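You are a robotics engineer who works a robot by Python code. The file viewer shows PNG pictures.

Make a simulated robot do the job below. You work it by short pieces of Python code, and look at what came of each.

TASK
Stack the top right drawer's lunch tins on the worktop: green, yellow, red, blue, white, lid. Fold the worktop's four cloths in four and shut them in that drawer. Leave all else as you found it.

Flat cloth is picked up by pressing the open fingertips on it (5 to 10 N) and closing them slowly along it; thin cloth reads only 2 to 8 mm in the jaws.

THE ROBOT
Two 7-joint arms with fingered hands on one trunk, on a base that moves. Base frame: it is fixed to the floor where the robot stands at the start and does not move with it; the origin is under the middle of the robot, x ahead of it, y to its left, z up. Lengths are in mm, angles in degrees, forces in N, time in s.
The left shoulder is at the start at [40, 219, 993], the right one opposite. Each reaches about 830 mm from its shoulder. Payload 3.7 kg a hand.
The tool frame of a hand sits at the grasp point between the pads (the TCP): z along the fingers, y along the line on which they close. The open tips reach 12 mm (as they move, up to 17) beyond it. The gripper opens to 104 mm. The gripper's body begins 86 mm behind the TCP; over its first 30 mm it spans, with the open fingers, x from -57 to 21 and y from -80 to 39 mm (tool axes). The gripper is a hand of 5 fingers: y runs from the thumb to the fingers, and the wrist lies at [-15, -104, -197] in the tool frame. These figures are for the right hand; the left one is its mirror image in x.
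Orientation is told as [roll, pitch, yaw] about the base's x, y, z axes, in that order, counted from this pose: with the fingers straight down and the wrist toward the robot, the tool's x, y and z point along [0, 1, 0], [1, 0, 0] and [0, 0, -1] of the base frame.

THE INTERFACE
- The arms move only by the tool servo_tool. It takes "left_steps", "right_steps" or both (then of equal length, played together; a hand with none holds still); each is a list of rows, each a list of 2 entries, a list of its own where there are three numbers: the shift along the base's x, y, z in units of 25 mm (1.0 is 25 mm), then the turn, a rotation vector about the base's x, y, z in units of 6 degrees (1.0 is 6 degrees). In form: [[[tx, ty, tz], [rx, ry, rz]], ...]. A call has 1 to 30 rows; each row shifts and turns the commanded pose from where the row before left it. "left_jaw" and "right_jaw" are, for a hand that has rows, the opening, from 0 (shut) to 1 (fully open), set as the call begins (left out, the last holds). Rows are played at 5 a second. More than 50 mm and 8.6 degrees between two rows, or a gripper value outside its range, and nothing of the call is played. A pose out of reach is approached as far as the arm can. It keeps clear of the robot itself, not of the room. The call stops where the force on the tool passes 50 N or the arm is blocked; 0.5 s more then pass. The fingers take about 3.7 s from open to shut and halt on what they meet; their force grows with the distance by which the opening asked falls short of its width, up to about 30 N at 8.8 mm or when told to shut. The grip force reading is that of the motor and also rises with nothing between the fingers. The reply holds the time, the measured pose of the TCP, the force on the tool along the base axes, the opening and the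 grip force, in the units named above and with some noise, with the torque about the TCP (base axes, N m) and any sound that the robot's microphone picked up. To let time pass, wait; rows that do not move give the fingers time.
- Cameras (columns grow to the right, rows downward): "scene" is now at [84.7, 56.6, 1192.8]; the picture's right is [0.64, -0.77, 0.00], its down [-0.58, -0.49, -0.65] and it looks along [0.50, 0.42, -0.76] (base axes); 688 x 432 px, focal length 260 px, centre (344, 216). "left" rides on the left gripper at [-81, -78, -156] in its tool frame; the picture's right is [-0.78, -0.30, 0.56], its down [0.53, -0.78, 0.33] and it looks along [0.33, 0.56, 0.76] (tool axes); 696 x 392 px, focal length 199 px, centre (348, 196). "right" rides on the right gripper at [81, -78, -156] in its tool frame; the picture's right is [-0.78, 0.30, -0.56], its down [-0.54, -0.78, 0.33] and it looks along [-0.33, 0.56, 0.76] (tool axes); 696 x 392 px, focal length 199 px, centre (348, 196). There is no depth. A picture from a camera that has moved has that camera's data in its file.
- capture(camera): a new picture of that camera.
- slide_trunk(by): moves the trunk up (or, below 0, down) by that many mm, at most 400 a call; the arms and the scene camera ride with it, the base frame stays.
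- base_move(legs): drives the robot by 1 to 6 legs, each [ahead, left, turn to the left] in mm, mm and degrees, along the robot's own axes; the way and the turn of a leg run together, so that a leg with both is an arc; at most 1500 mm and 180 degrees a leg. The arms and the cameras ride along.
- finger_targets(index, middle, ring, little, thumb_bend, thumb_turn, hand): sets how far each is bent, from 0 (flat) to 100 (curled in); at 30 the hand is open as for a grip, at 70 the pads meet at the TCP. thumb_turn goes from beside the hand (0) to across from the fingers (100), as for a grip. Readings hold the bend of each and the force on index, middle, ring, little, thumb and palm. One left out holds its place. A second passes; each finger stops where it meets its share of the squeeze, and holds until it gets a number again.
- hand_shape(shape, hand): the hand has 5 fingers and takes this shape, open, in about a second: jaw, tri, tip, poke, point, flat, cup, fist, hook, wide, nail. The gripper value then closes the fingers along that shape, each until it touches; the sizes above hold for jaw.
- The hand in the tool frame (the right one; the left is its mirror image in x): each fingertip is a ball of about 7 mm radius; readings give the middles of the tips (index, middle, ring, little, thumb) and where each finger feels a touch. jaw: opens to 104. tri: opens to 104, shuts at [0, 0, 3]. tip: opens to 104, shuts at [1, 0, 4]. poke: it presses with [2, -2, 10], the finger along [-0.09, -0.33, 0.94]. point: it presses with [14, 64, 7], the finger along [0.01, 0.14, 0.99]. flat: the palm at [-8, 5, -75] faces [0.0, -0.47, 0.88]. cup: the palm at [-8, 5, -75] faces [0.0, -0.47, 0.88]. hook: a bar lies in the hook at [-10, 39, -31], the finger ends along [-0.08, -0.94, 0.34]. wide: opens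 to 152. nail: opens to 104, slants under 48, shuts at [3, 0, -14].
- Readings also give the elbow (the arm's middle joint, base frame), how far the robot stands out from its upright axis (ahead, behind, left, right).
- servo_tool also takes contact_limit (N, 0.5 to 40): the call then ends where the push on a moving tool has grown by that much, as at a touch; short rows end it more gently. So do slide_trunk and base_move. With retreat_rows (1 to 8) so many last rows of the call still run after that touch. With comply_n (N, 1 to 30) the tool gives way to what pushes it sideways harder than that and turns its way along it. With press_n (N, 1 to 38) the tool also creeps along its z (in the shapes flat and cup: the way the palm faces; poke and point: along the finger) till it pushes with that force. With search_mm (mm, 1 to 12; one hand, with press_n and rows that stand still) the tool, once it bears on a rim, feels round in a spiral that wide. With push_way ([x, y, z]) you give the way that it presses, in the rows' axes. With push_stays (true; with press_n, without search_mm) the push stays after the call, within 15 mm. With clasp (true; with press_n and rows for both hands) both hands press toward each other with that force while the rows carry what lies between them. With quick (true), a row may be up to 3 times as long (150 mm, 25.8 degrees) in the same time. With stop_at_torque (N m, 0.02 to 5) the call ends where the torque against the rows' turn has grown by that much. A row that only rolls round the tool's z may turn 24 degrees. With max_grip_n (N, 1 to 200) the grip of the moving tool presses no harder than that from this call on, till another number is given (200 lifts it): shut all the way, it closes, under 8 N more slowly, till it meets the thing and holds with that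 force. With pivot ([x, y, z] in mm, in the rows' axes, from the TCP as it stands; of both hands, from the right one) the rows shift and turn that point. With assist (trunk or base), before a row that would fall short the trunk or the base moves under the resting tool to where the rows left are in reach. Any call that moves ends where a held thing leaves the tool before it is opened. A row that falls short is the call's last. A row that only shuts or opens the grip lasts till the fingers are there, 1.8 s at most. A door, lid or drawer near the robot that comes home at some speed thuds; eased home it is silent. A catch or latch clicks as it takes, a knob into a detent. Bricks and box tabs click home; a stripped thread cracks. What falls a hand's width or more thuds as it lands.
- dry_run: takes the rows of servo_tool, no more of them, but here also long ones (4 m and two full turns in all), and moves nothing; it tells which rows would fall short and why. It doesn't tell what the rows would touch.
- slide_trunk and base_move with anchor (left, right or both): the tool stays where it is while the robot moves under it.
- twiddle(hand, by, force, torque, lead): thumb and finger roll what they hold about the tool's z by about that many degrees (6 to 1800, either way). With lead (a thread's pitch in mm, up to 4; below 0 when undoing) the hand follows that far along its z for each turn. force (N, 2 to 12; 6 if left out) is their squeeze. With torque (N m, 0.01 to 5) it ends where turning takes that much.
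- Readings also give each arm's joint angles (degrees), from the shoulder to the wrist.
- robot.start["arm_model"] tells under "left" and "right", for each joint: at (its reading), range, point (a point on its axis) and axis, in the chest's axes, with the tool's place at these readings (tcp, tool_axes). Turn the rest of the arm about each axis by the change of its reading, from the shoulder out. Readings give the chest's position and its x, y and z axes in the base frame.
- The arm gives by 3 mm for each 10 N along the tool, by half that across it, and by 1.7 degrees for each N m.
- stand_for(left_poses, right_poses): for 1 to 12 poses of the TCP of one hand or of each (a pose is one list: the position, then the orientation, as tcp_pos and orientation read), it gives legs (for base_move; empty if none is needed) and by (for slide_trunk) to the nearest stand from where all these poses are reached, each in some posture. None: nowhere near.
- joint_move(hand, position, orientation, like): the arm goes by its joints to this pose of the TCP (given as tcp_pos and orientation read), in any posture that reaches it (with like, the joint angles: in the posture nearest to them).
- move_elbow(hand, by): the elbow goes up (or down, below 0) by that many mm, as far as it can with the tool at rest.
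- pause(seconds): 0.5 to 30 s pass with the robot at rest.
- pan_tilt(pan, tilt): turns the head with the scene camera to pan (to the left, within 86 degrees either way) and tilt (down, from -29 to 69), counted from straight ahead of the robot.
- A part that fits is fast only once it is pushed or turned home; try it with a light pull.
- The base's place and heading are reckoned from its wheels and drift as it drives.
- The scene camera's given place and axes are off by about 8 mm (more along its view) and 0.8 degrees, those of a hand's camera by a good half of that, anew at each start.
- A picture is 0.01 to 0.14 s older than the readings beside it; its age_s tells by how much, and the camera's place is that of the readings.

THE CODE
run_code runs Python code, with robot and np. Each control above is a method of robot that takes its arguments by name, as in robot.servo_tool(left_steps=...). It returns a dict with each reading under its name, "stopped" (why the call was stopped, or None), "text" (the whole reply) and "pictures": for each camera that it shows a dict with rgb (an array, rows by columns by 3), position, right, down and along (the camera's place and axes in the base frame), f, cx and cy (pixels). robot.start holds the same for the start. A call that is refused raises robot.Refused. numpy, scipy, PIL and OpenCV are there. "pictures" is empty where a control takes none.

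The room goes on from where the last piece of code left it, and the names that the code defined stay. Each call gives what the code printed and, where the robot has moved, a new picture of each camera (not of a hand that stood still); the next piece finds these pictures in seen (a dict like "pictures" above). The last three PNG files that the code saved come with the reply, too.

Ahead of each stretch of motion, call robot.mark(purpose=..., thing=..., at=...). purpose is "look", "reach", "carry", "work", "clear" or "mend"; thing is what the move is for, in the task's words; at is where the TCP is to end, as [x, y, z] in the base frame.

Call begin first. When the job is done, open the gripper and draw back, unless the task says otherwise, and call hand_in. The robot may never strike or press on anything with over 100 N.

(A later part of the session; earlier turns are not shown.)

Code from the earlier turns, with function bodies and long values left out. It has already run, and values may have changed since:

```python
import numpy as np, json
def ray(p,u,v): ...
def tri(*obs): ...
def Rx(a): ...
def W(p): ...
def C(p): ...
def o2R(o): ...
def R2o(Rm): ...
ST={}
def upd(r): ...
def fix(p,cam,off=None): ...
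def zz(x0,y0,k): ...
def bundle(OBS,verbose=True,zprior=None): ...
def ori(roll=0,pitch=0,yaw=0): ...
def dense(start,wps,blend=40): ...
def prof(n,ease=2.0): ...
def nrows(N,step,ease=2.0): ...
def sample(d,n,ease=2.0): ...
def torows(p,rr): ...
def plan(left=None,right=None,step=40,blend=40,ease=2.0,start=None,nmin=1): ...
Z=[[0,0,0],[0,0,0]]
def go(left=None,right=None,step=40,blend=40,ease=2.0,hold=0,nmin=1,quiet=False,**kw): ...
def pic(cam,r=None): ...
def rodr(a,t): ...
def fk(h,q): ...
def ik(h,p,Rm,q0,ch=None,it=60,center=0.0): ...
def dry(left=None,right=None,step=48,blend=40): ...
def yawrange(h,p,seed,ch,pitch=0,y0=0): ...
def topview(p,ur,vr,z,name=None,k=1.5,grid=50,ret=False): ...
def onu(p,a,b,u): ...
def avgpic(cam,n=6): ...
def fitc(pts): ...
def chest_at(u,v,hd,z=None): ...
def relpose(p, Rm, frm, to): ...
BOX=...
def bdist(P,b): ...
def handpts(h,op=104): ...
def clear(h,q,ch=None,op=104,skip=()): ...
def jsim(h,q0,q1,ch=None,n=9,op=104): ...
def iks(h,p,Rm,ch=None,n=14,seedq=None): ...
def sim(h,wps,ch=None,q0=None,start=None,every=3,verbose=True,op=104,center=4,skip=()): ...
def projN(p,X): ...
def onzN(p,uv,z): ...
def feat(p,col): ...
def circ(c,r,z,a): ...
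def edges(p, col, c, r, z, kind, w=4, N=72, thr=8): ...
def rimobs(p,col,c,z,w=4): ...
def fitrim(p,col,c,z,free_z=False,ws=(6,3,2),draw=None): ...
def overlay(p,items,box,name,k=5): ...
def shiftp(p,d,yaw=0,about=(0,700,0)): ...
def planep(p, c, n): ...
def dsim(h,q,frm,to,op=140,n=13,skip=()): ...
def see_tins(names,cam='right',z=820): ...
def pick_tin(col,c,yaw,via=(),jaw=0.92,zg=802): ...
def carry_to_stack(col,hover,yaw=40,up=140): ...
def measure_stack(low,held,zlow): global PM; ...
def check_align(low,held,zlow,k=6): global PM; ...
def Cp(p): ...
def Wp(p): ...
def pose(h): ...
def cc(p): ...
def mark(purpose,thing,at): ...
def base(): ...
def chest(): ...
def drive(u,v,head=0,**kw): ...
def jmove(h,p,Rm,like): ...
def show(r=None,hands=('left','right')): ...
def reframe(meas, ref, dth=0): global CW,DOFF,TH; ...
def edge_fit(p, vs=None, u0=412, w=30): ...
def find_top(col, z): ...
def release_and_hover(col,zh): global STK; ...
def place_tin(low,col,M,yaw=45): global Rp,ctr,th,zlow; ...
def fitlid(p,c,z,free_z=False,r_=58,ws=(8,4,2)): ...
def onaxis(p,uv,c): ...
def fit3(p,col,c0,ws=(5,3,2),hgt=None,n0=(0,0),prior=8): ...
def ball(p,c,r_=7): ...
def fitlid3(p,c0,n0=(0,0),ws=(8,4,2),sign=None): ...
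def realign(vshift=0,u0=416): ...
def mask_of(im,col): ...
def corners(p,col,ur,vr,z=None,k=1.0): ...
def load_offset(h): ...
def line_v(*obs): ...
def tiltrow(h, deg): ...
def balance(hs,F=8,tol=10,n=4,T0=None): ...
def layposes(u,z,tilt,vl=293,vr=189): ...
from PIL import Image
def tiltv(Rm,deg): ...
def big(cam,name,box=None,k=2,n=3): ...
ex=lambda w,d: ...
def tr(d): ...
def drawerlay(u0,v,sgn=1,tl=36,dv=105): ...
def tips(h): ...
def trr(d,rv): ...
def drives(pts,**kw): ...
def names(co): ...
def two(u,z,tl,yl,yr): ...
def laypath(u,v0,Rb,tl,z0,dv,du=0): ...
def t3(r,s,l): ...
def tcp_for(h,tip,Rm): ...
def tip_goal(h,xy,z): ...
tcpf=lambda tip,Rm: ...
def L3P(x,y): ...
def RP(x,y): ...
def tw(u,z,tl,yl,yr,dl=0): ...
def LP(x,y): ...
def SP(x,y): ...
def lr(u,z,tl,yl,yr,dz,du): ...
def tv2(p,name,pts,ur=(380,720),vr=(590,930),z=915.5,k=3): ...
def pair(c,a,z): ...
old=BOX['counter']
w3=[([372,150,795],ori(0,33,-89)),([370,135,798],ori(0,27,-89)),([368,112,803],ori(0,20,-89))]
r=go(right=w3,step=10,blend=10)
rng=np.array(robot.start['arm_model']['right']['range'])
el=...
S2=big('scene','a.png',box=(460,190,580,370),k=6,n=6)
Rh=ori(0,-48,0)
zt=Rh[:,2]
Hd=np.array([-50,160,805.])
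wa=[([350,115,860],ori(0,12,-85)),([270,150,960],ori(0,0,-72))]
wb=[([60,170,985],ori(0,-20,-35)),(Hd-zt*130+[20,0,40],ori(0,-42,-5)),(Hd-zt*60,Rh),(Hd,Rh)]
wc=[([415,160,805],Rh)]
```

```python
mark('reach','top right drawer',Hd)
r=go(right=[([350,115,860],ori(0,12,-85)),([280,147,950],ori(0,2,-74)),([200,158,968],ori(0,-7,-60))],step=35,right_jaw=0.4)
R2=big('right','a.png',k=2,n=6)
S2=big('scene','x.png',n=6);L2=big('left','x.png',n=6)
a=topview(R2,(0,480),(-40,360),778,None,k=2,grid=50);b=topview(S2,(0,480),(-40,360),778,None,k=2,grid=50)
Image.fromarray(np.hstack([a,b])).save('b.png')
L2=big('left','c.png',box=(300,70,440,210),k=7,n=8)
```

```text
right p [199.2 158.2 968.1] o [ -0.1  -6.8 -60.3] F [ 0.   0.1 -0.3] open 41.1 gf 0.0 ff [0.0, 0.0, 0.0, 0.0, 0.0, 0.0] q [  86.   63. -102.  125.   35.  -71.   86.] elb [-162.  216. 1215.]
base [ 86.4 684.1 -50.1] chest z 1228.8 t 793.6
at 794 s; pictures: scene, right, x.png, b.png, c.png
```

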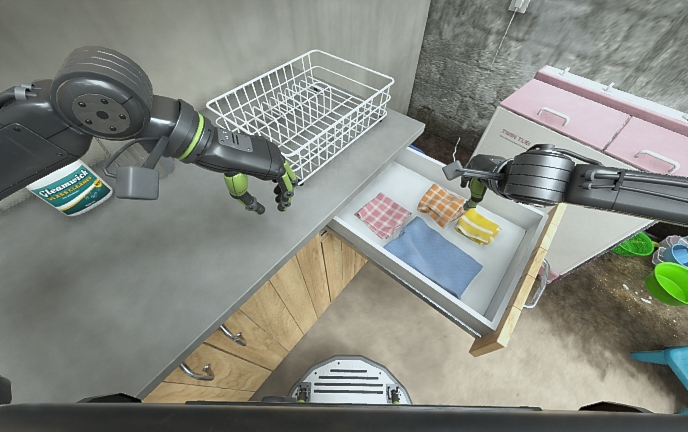

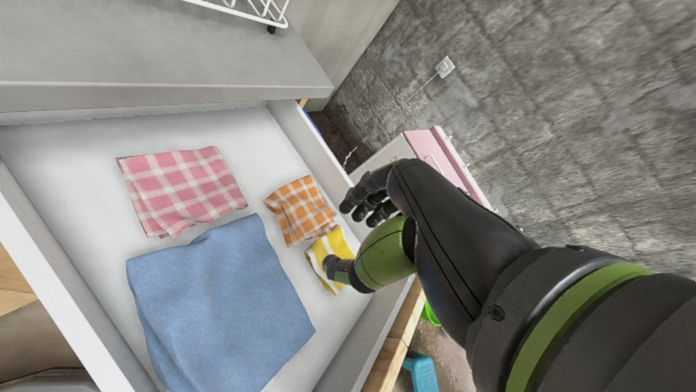

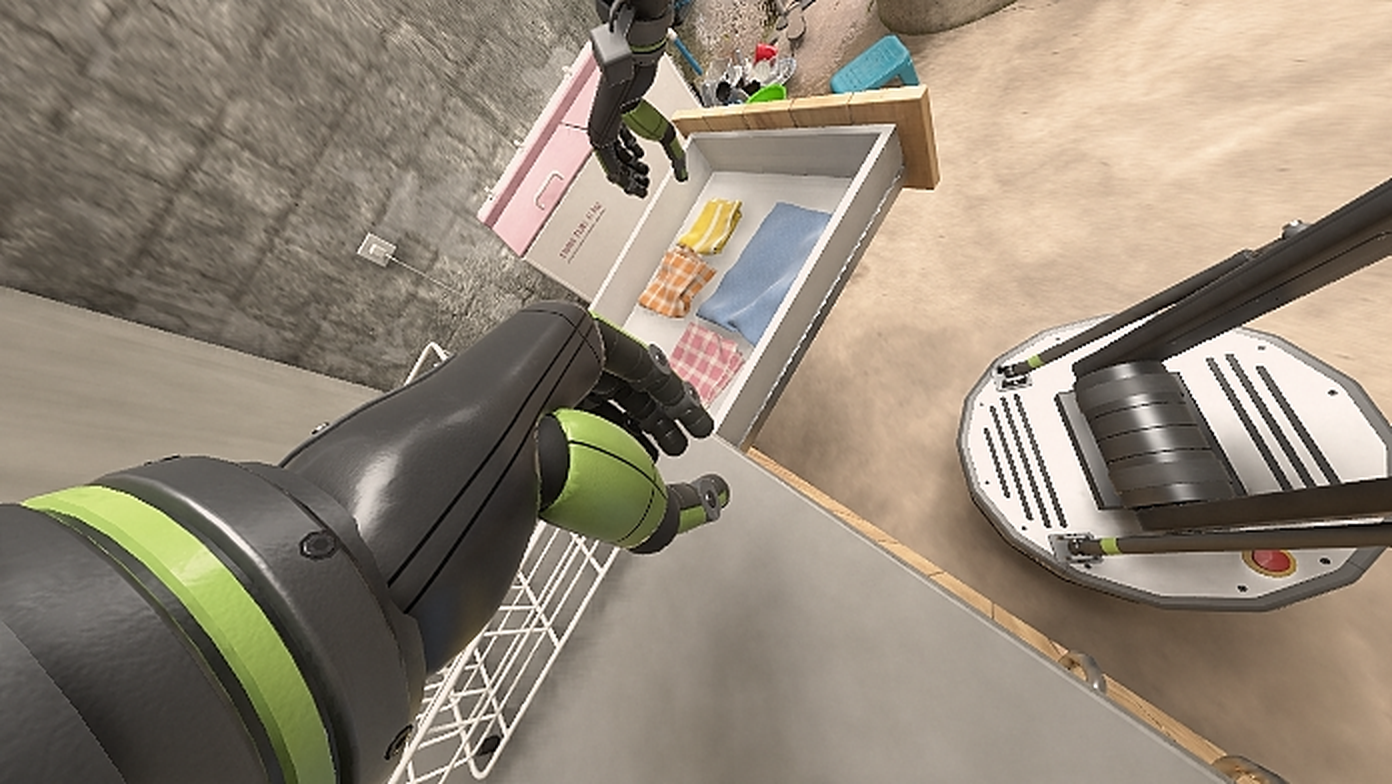

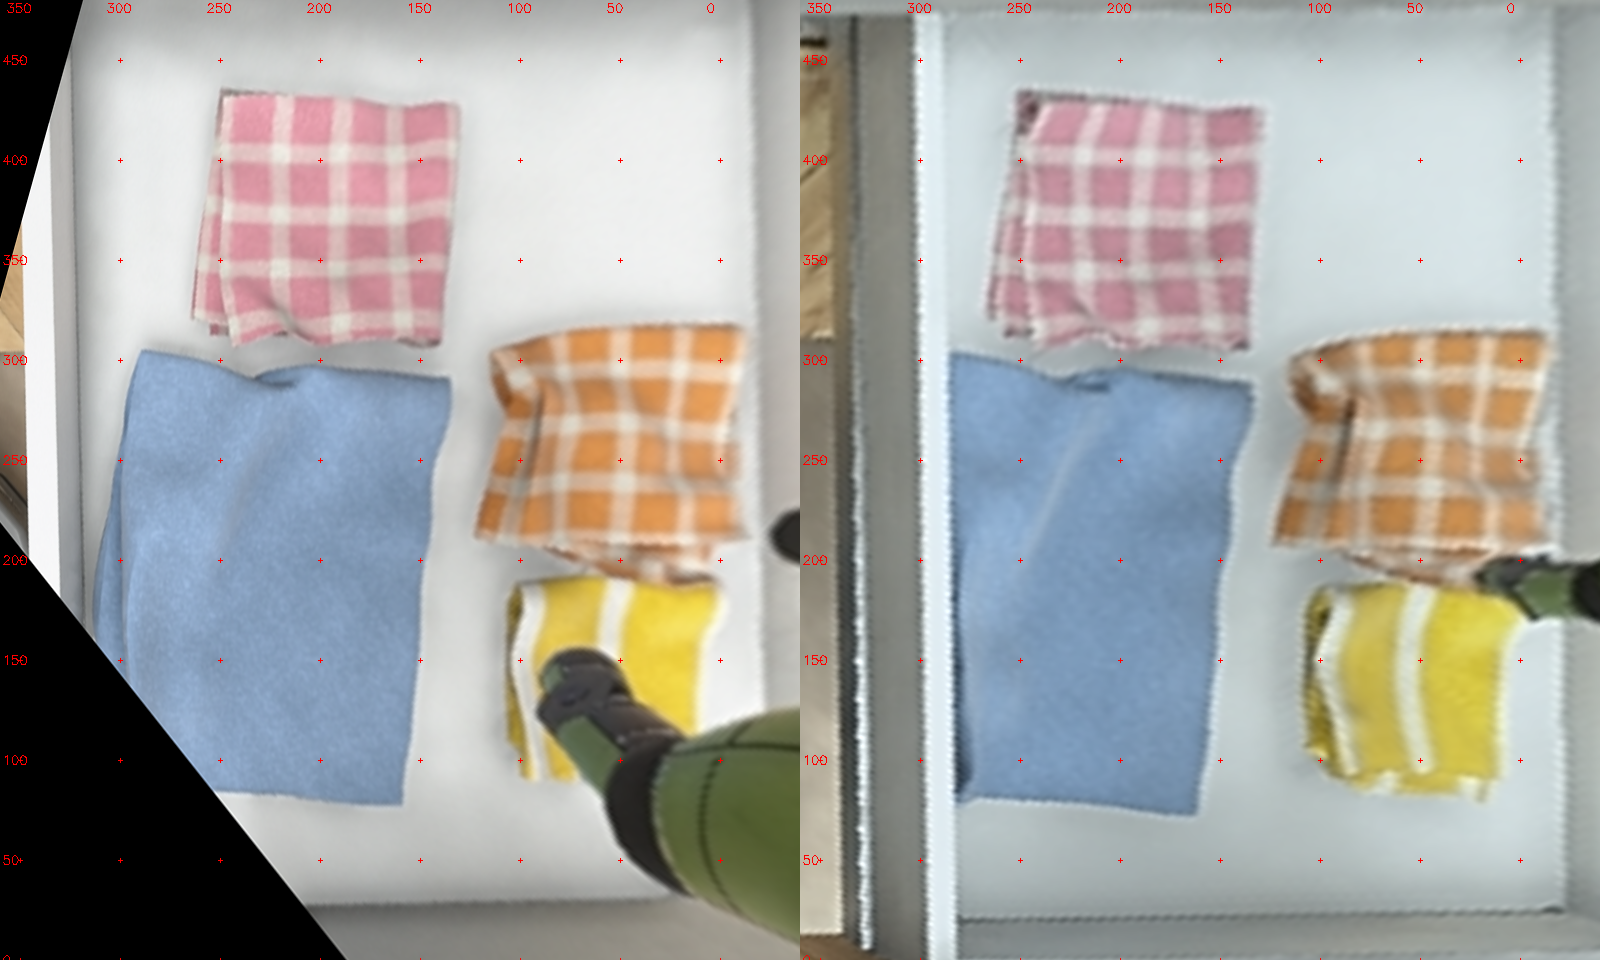

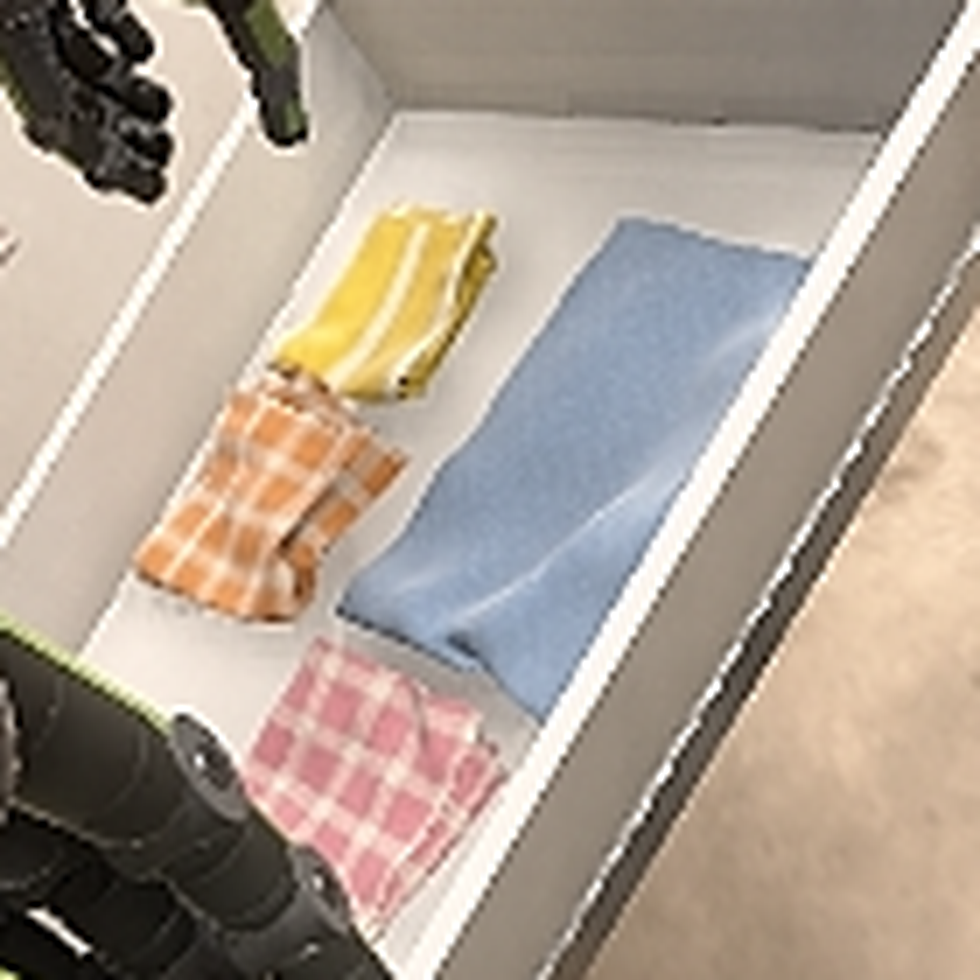

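```python
Hd=np.array([-50,150,805.])
wb=[([60,165,985],ori(0,-20,-35)),(Hd-zt*130+[20,0,40],ori(0,-42,-5)),(Hd-zt*65,Rh)]
print(sim('right',wb,op=40,verbose=False))
mark('reach','top right drawer',Hd)
r=go(right=wb,step=35,right_jaw=0.36)
R2=big('right','a.png',k=2,n=4)
S2=big('scene','b.png',box=(460,190,660,370),k=5,n=4)
```

```text
(0, (48, 'dhandle', 'tip', 16), array([  36.9,   76.9, -112.9,   54. ,   41.4,   93.6,   27.4]))
right p [-98.8 149.2 849. ] o [ -0.  -47.9   0.2] F [-0.9  1.9  0.6] open 38.3 gf 0.1 ff [0.0, 0.0, 0.1, 0.0, 0.0, 0.0] q [  38.   77. -114.   54.   42.   94.   28.] elb [-258.  283. 1153.]
base [ 86.4 684.1 -50.1] chest z 1228.7 t 797.6
at 798 s; pictures: scene, right, a.png, b.png
```

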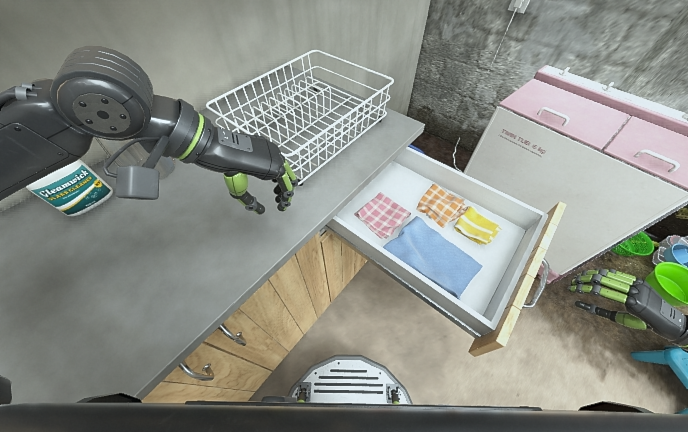

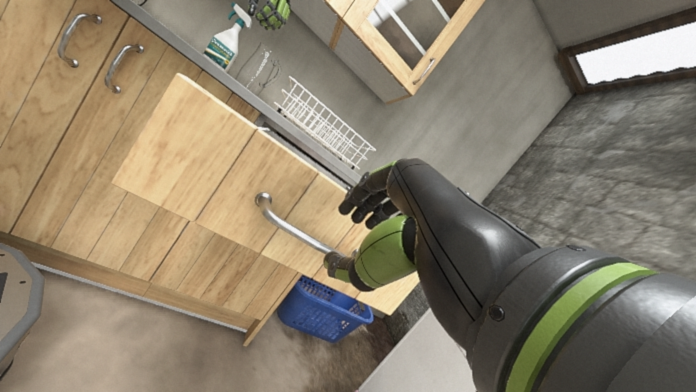

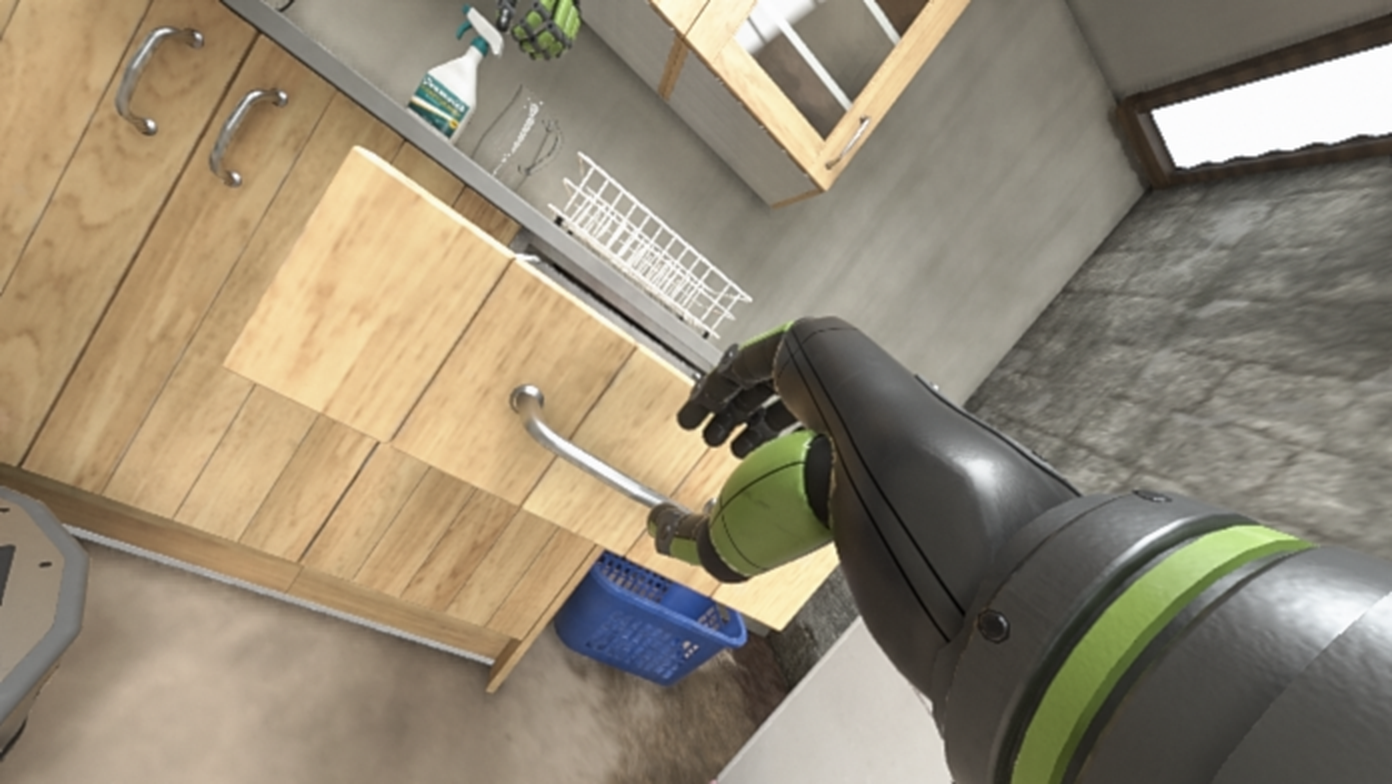

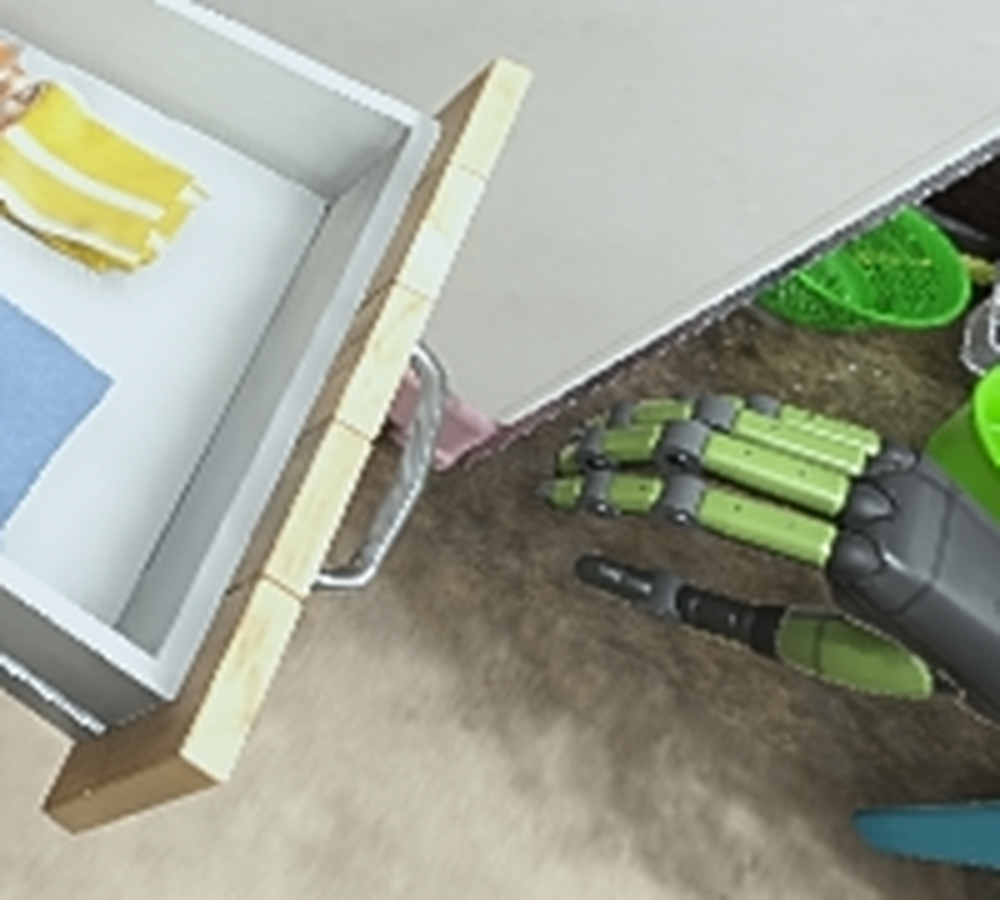

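```python
def RP(x,y): return (R2,x/2,y/2)
def SP(x,y): return (S2,460+x/5,190+y/5)
print('bend',tri(RP(535,428),SP(362,578)))
print('top-left',tri(RP(353,149),SP(222,782)))
print('bot-left',tri(RP(224,365),SP(72,832)))
# bar middle: scene ray against the right camera's rays along the bar
for t in np.linspace(0,1,6):
    a=(535+(650-535)*t,428+(500-428)*t) if t in(0,) else (560+(650-560)*t,449+(500-449)*t)
    best=min((tri(RP(*a),SP(*b))[1][0],tuple(tri(RP(*a),SP(*b))[0].round())) for b in [(362+(412-362)*s,578+(470-578)*s) for s in np.linspace(0,1,20)]+[(412+(434-412)*s,470+(385-470)*s) for s in np.linspace(0,1,20)])
    print(t,best)
# travel direction from the left wall's top edge and the front's top edge
for nm,pts,z in[('front top',[(222,782),(532,72)],878)]:
    P=[]
    for x,y in pts:
        o,d=ray(*SP(x,y));P.append(o+d*(z-o[2])/d[2])
    print(nm,np.array(P).round(),np.degrees(np.arctan2(P[1][0]-P[0][0],P[0][1]-P[1][1])))
print(edge_fit(fix(avgpic('scene',3),'scene'),u0=422))
```

```text
bend (array([-48.3, 209. , 809.9]), array([3.8, 3.8]))
top-left (array([-12.7, 357.6, 873.3]), array([0.1, 0.1]))
bot-left (array([-11. , 359. , 738.9]), array([0.1, 0.1]))
0.0 (np.float64(3.7766777466270596), (np.float64(-48.0), np.float64(209.0), np.float64(810.0)))
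0.2 (np.float64(0.33855664939340085), (np.float64(-50.0), np.float64(183.0), np.float64(805.0)))
0.4 (np.float64(0.5271853059579286), (np.float64(-50.0), np.float64(171.0), np.float64(805.0)))
0.6000000000000001 (np.float64(0.1303119245916081), (np.float64(-51.0), np.float64(159.0), np.float64(805.0)))
0.8 (np.float64(0.5758675266467905), (np.float64(-51.0), np.float64(145.0), np.float64(805.0)))
1.0 (np.float64(0.2505631997852934), (np.float64(-51.0), np.float64(133.0), np.float64(804.0)))
front top [[-11. 360. 878.]
 [ -5. -68. 878.]] 0.8145301585627843
(np.float64(416.5655678416964), np.float64(-0.6427075095373095), np.int64(56), 62)
at 798 s; pictures: none, as the robot has not moved
```

```python
Hd=np.array([-50,150,804.])
r=go(right=[(Hd,Rh)],step=20,contact_limit=8)
assert not r['stopped']
r=robot.servo_tool(right_steps=[Z],right_jaw=0,max_grip_n=18);show(r,['right'])
R2=big('right','a.png',box=(230,120,470,330),k=4,n=1)
assert 4<ST['right_opening']<22
dv=np.array([np.cos(np.radians(.67)),np.sin(np.radians(.67)),0])
pr,Rq=pose('right');P0=pr.copy()
mark('work','top right drawer',pr+dv*470)
s=np.r_[4,8,13,18,[22]*16,18,13,8,4];s=s*430/s.sum()
r=robot.servo_tool(right_steps=[tr(dv*x) for x in s],comply_n=8);show(r,['right'])
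```

```text
right p [-49.  149.8 804.2] o [  0.  -47.9   0.1] F [-0.7  1.8  0.9] open 38.3 gf 0.0 ff [0.0, 0.1, 0.0, 0.1, 0.1, 0.1] q [  37.   68. -116.   50.   46.   90.   25.] elb [-228.  273. 1117.]
base [ 86.4 684.1 -50.1] chest z 1230.7 t 800.7
right p [-47.7 150.1 803.2] o [ -0.2 -47.9   0.4] F [2.2 1.9 0.8] open 6.3 gf 17.5 ff [8.1, 5.6, 3.0, 0.1, 15.4, 0.1] q [  37.   68. -115.   50.   46.   90.   25.] elb [-227.  273. 1116.]
base [ 86.4 684.1 -50.1] chest z 1230.7 t 802.8
right p [380.2 157.1 800.7] o [ -0.8 -47.9   0.5] F [-4.   5.2  0.9] open 5.3 gf 18.0 ff [4.6, 1.9, 1.5, 5.8, 15.6, 0.1] q [  53.   30. -101.   50.   45.   44.   26.] elb [ -23.  251. 1058.]
base [ 86.4 684.1 -50.1] chest z 1230.6 t 808.0
at 808 s; pictures: scene, right, a.png
```

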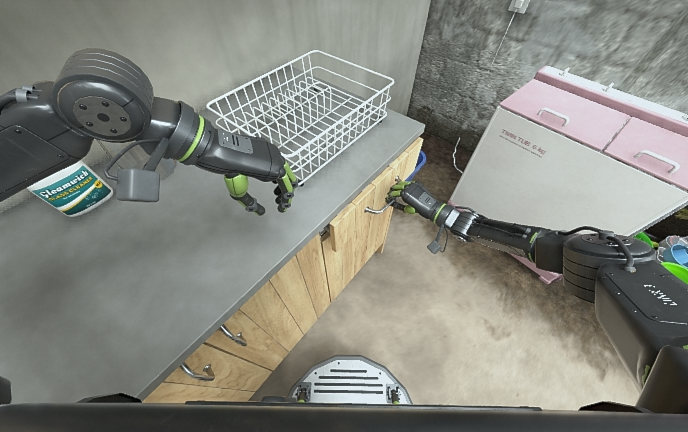

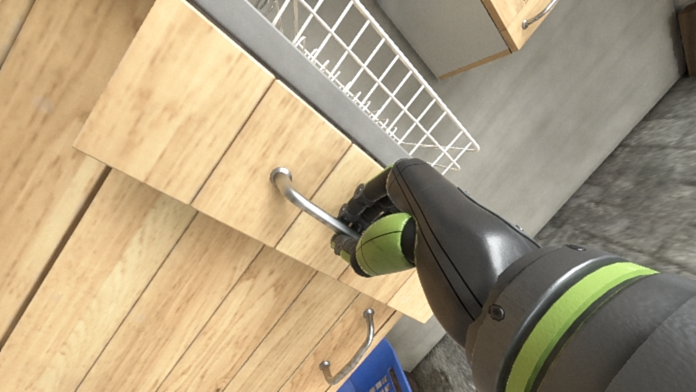

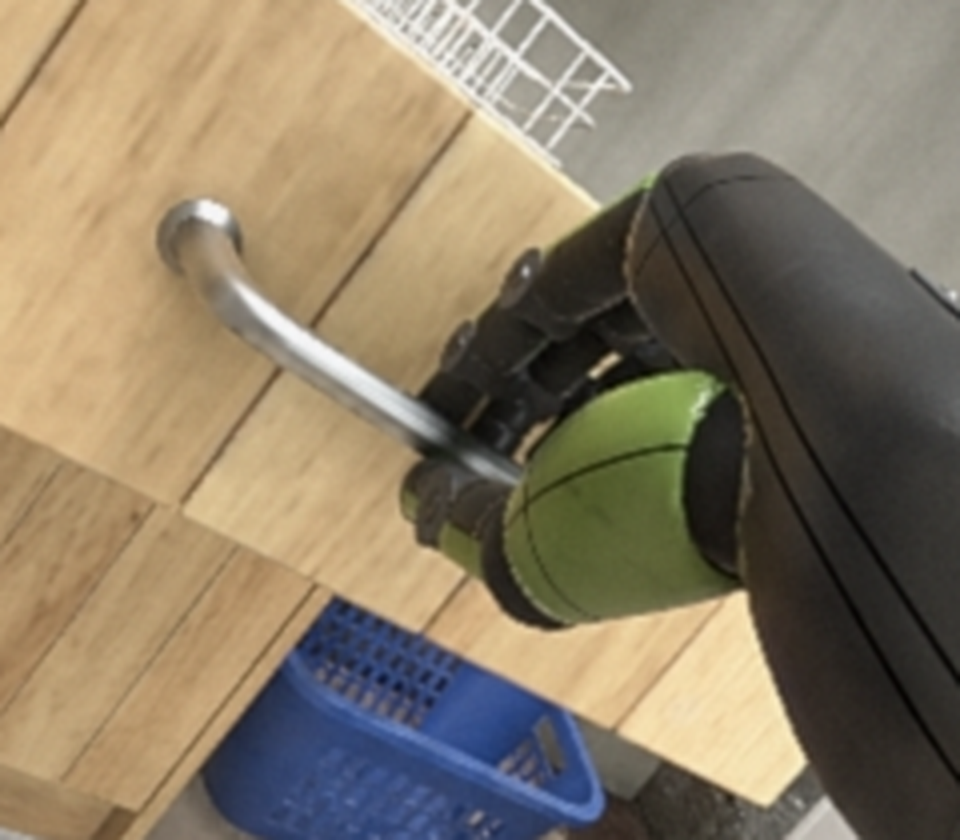

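```python
r=robot.servo_tool(right_steps=[tr(dv*x) for x in [5]*6+[3]*9],contact_limit=10);show(r,['right']);print(r['stopped'],pose('right')[0]-P0)
R2=big('right','a.png',k=2,n=2)
S2=big('scene','b.png',box=(260,100,470,340),k=4.5,n=4)
```

```text
* heard: click
right p [436.2 156.6 800.6] o [ -1.1 -48.    0.6] F [-9.1  6.6 -0.1] open 5.2 gf 18.1 ff [3.3, 1.0, 0.6, 6.1, 17.5, 0.0] q [  54.   19. -102.   35.   43.   45.   31.] elb [  37.  272. 1049.]
base [ 86.2 684.2 -50.1] chest z 1230.6 t 811.5
None [483.9   6.5  -2.6]
at 812 s; pictures: scene, right, a.png, b.png
```

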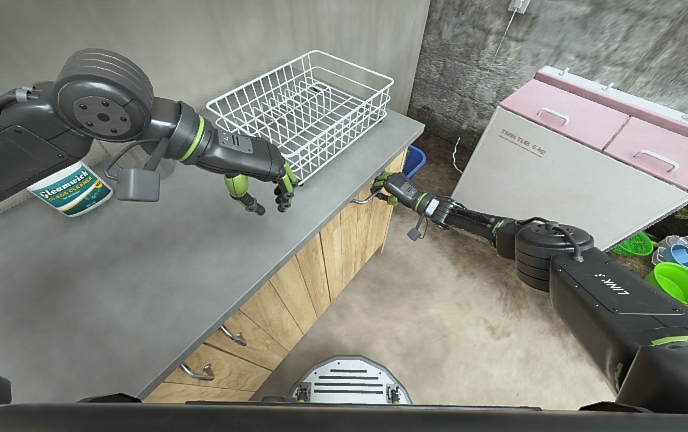

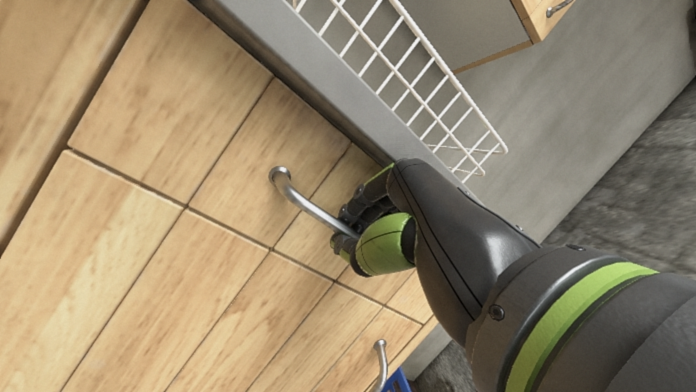

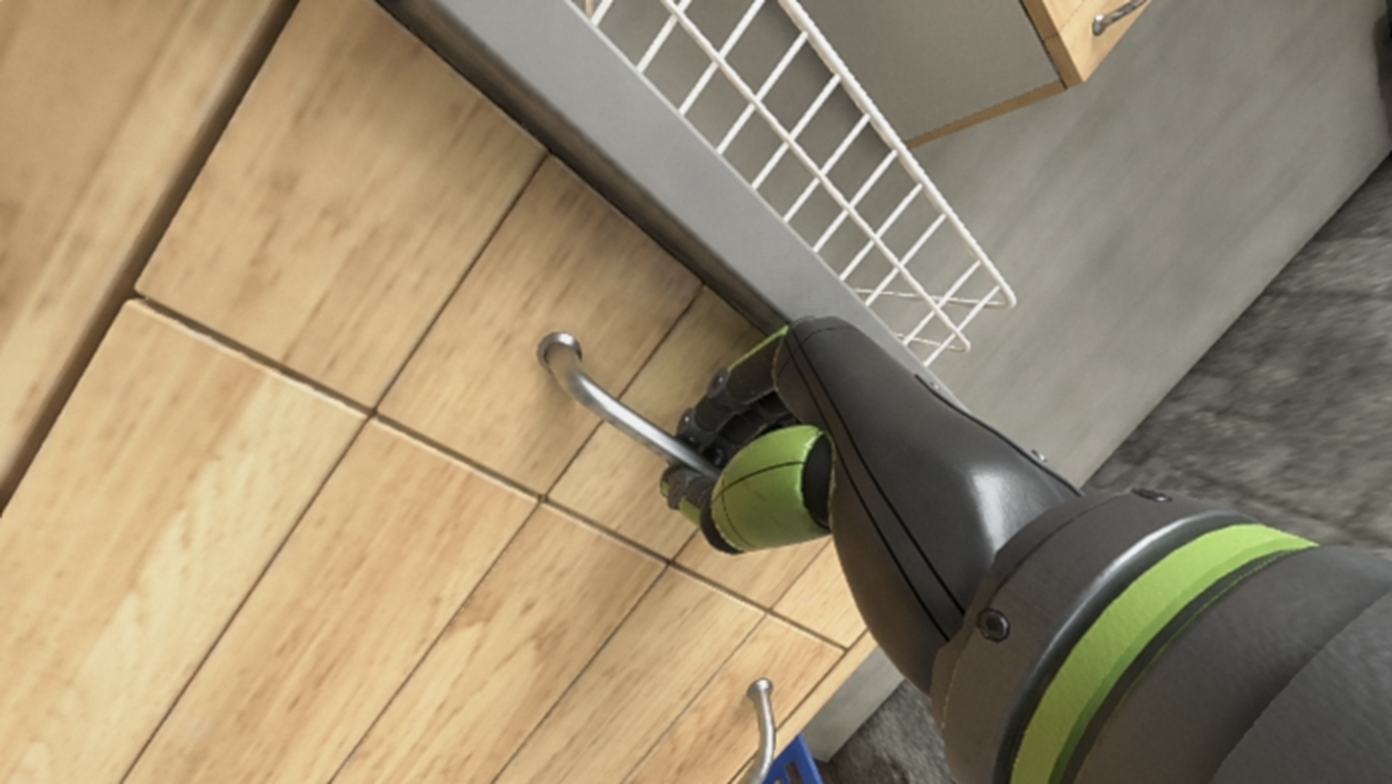

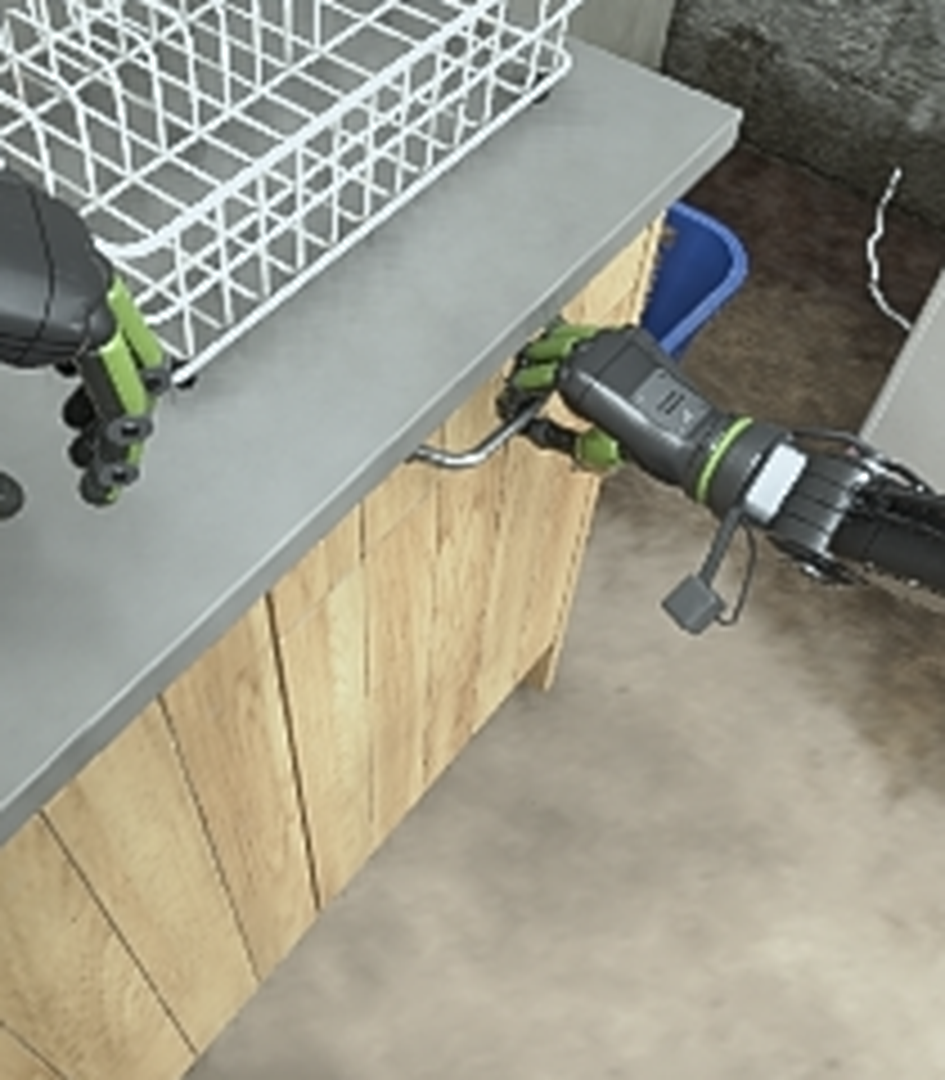

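```python
pr,Rq=pose('right');zq=Rq[:,2];yq=Rq[:,1]
mark('clear','top right drawer',[250,190,930])
r=robot.servo_tool(right_steps=[tr(-yq*1.5),Z,Z],right_jaw=0.22,max_grip_n=200);show(r,['right'])
pr,Rq=pose('right')
r=go(right=[(pr-zq*14,Rq),(pr-zq*28+[-8,0,-3],Rq),(pr+[-50,0,22],Rq)],step=10,blend=8,contact_limit=5)
R2=big('right','a.png',k=2,n=2)
```

```text
right p [437.  156.6 802.7] o [ -0.3 -48.1   0. ] F [-0.8  1.9  0.8] open 23.2 gf 0.1 ff [0.1, 0.0, 0.0, 0.0, 0.1, 0.0] q [  54.   19. -102.   35.   43.   45.   32.] elb [  36.  271. 1050.]
base [ 86.3 684.1 -50.1] chest z 1230.7 t 813.4
right p [386.6 156.6 825. ] o [ -0.2 -48.1   0. ] F [-0.8  1.8  0.8] open 23.2 gf 0.0 ff [0.0, 0.1, 0.0, 0.0, 0.1, 0.1] q [ 55.  33. -98.  56.  44.  39.  26.] elb [ -33.  243. 1069.]
base [ 86.4 684.1 -50.1] chest z 1230.7 t 816.5
at 817 s; pictures: scene, right, a.png
```

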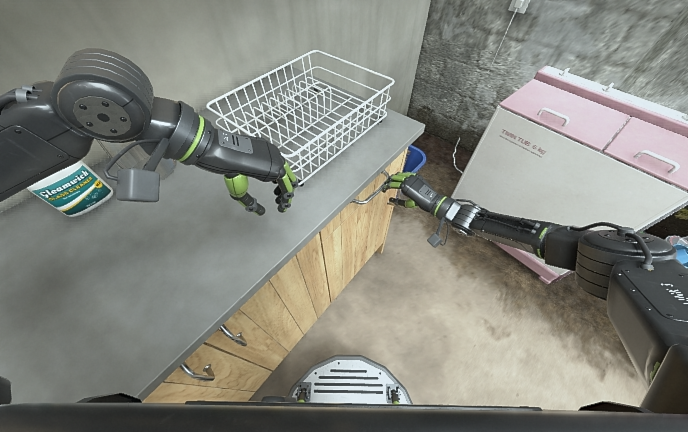

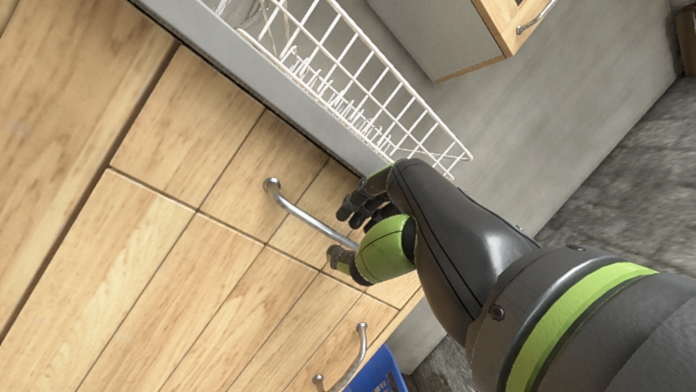

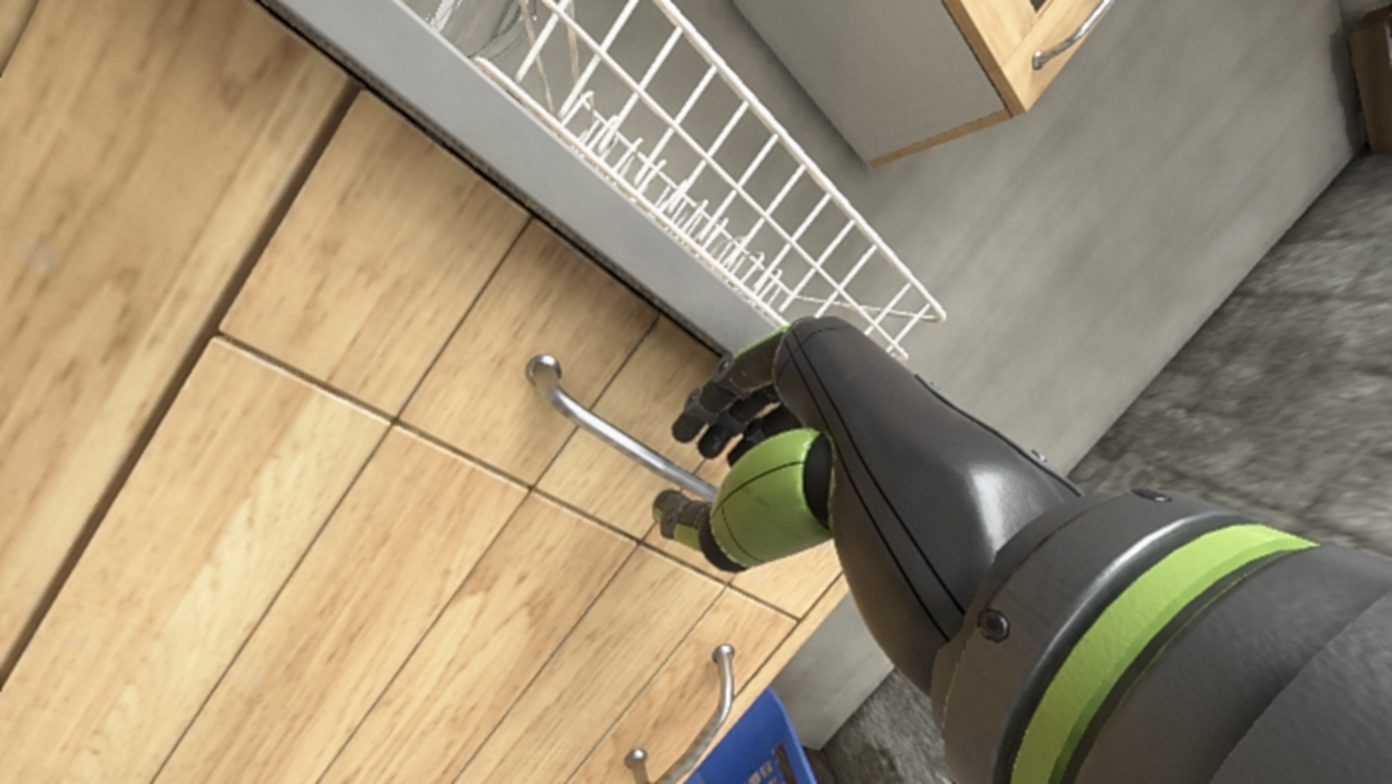

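```python
wr=[([260,175,890],ori(0,-42,-5))]
wl=[([350,500,1075],ori(0,0,-120))]
print(sim('left',wl,verbose=False),sim('right',wr,verbose=False))
mark('clear','top right drawer',wr[-1][0])
r=go(wl,wr,step=25,left_jaw=1,right_jaw=1)
S2=big('scene','a.png',k=2,n=2)
mark('look','lunch tins',wr[-1][0])
r=robot.pan_tilt(pan=84,tilt=25);upd(r)
S3=big('scene','b.png',k=2,n=3)
```

```text
(0, (132, 'upper', 'upper', 2), array([ 77.6,  54.5, -65.7, 139.1,  86.9, -68.6,  14.6])) (0, (25, 'counter', 'tip', 2), array([ 48.7,  63.3, -87. ,  96. ,  48.6,  20.9,  14.7]))
left p [ 349.2  500.  1075.1] o [   0.1   -0.1 -120.3] F [ 0.6 -0.1  0.3] open 103.0 gf 0.1 ff [0.1, 0.1, 0.0, 0.0, 0.1, 0.0] q [ 77.  54. -65. 139.  87. -69.  15.] elb [ 597.  800. 1194.]
right p [260.1 174.3 890. ] o [  0.2 -42.3  -5. ] F [-0.6  1.6  0.7] open 96.8 gf 0.0 ff [0.0, 0.1, 0.0, 0.0, 0.0, 0.0] q [ 53.  63. -93.  96.  52.  23.  13.] elb [-185.  242. 1133.]
base [ 86.4 684.1 -50.1] chest z 1229.1 t 819.1
at 824 s; pictures: scene, right, left, a.png, b.png
```

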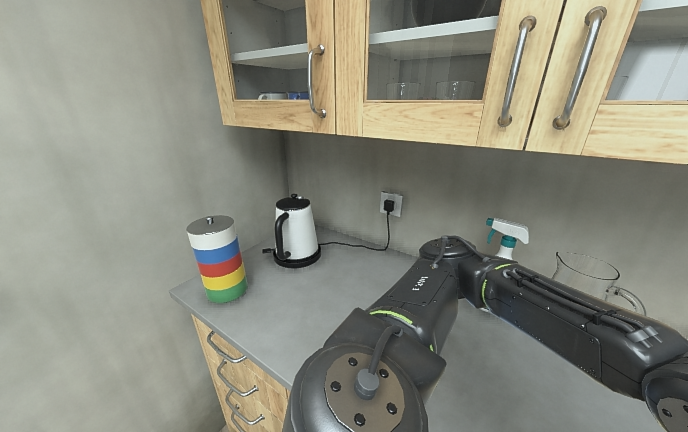

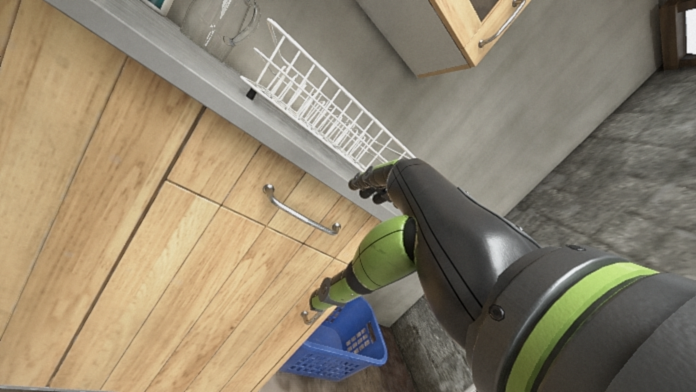

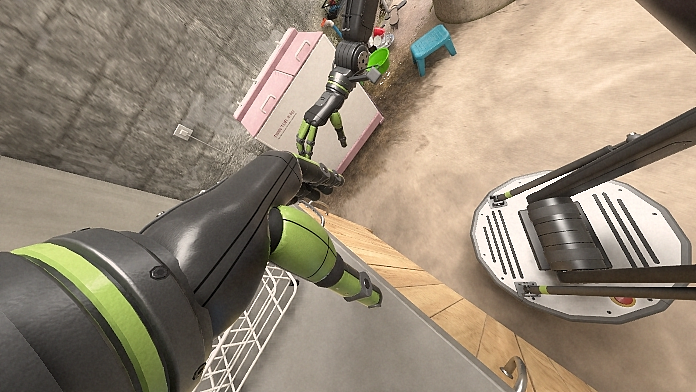

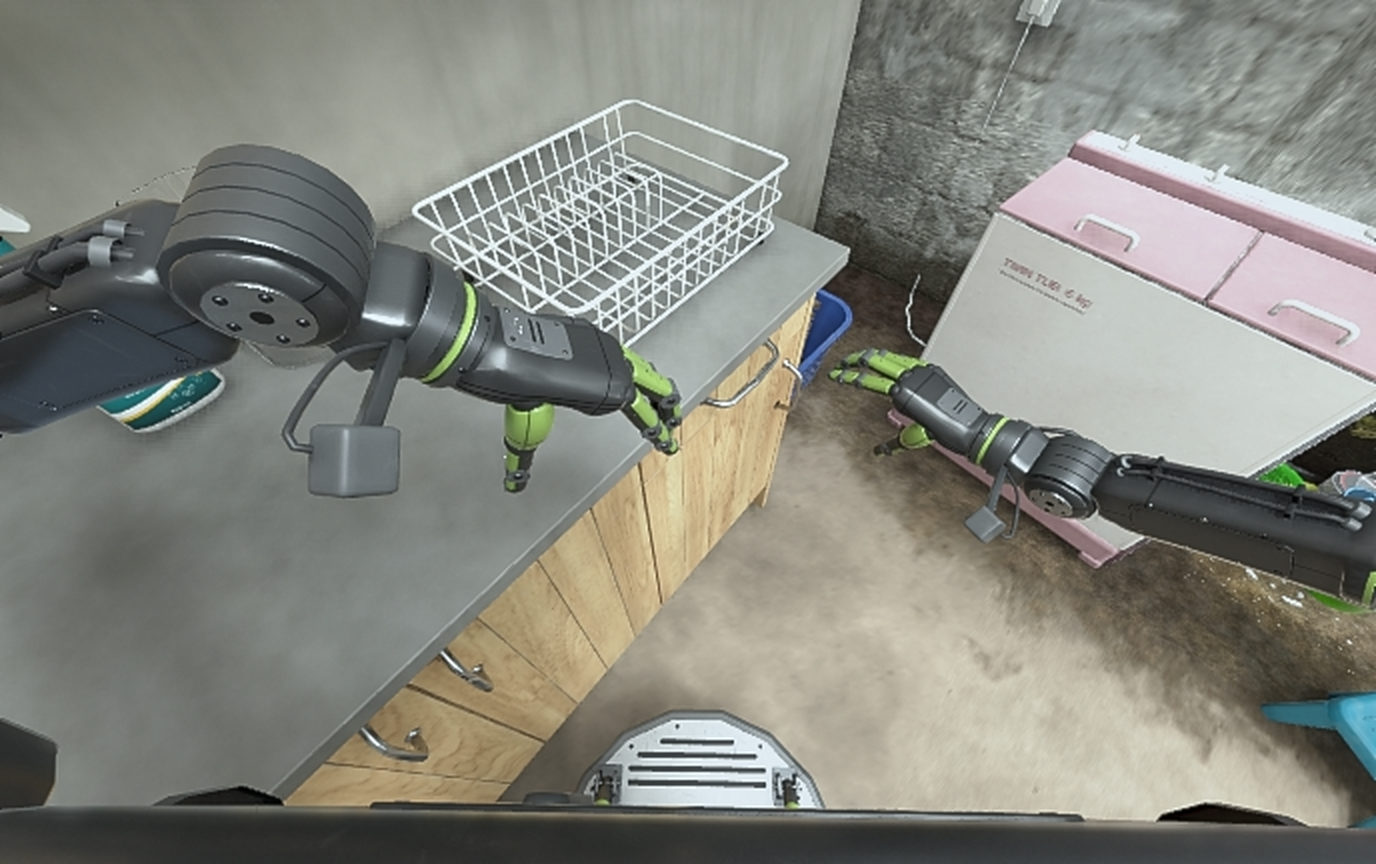

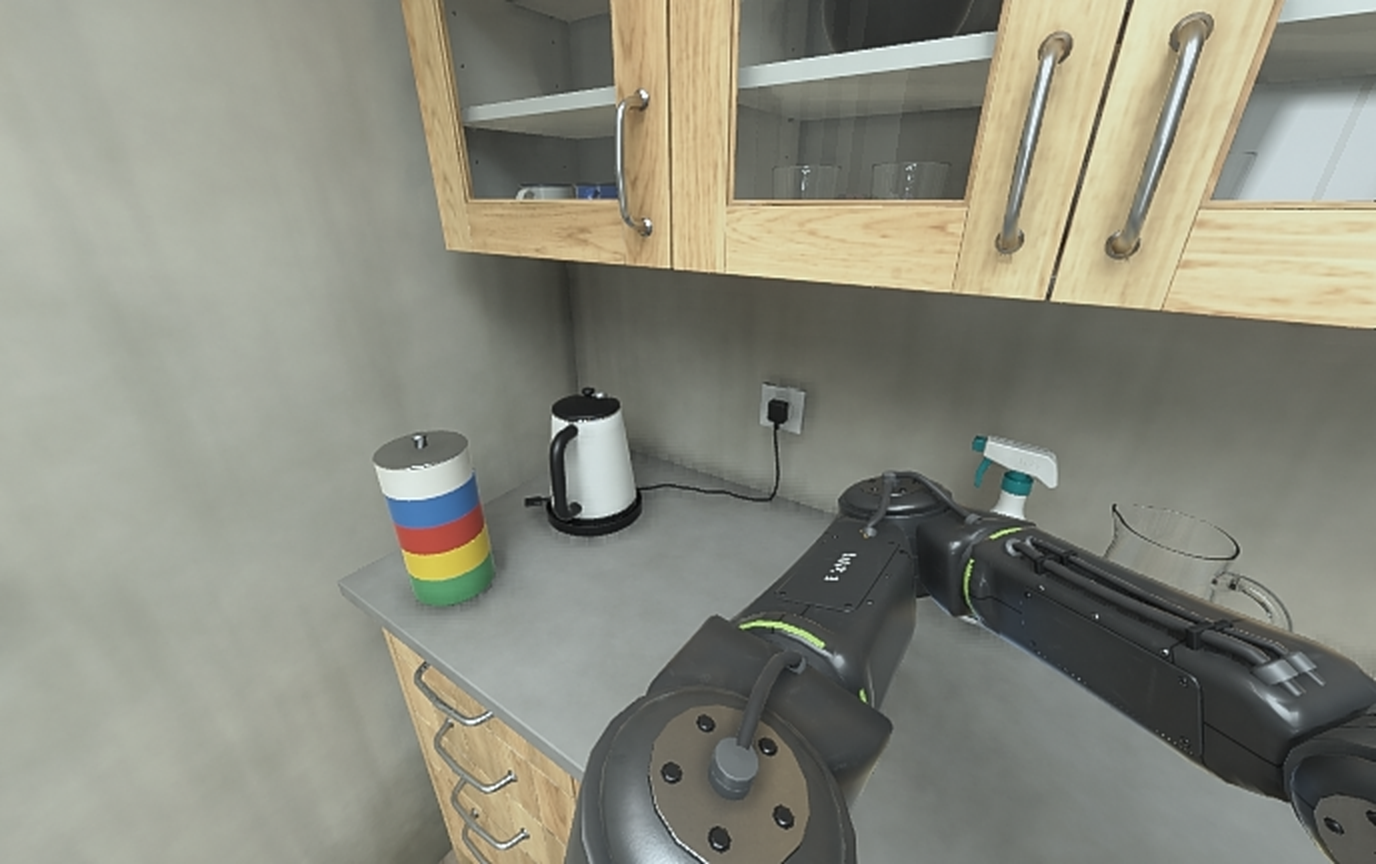

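Request:
hand_in()

```text
Handed in.
```

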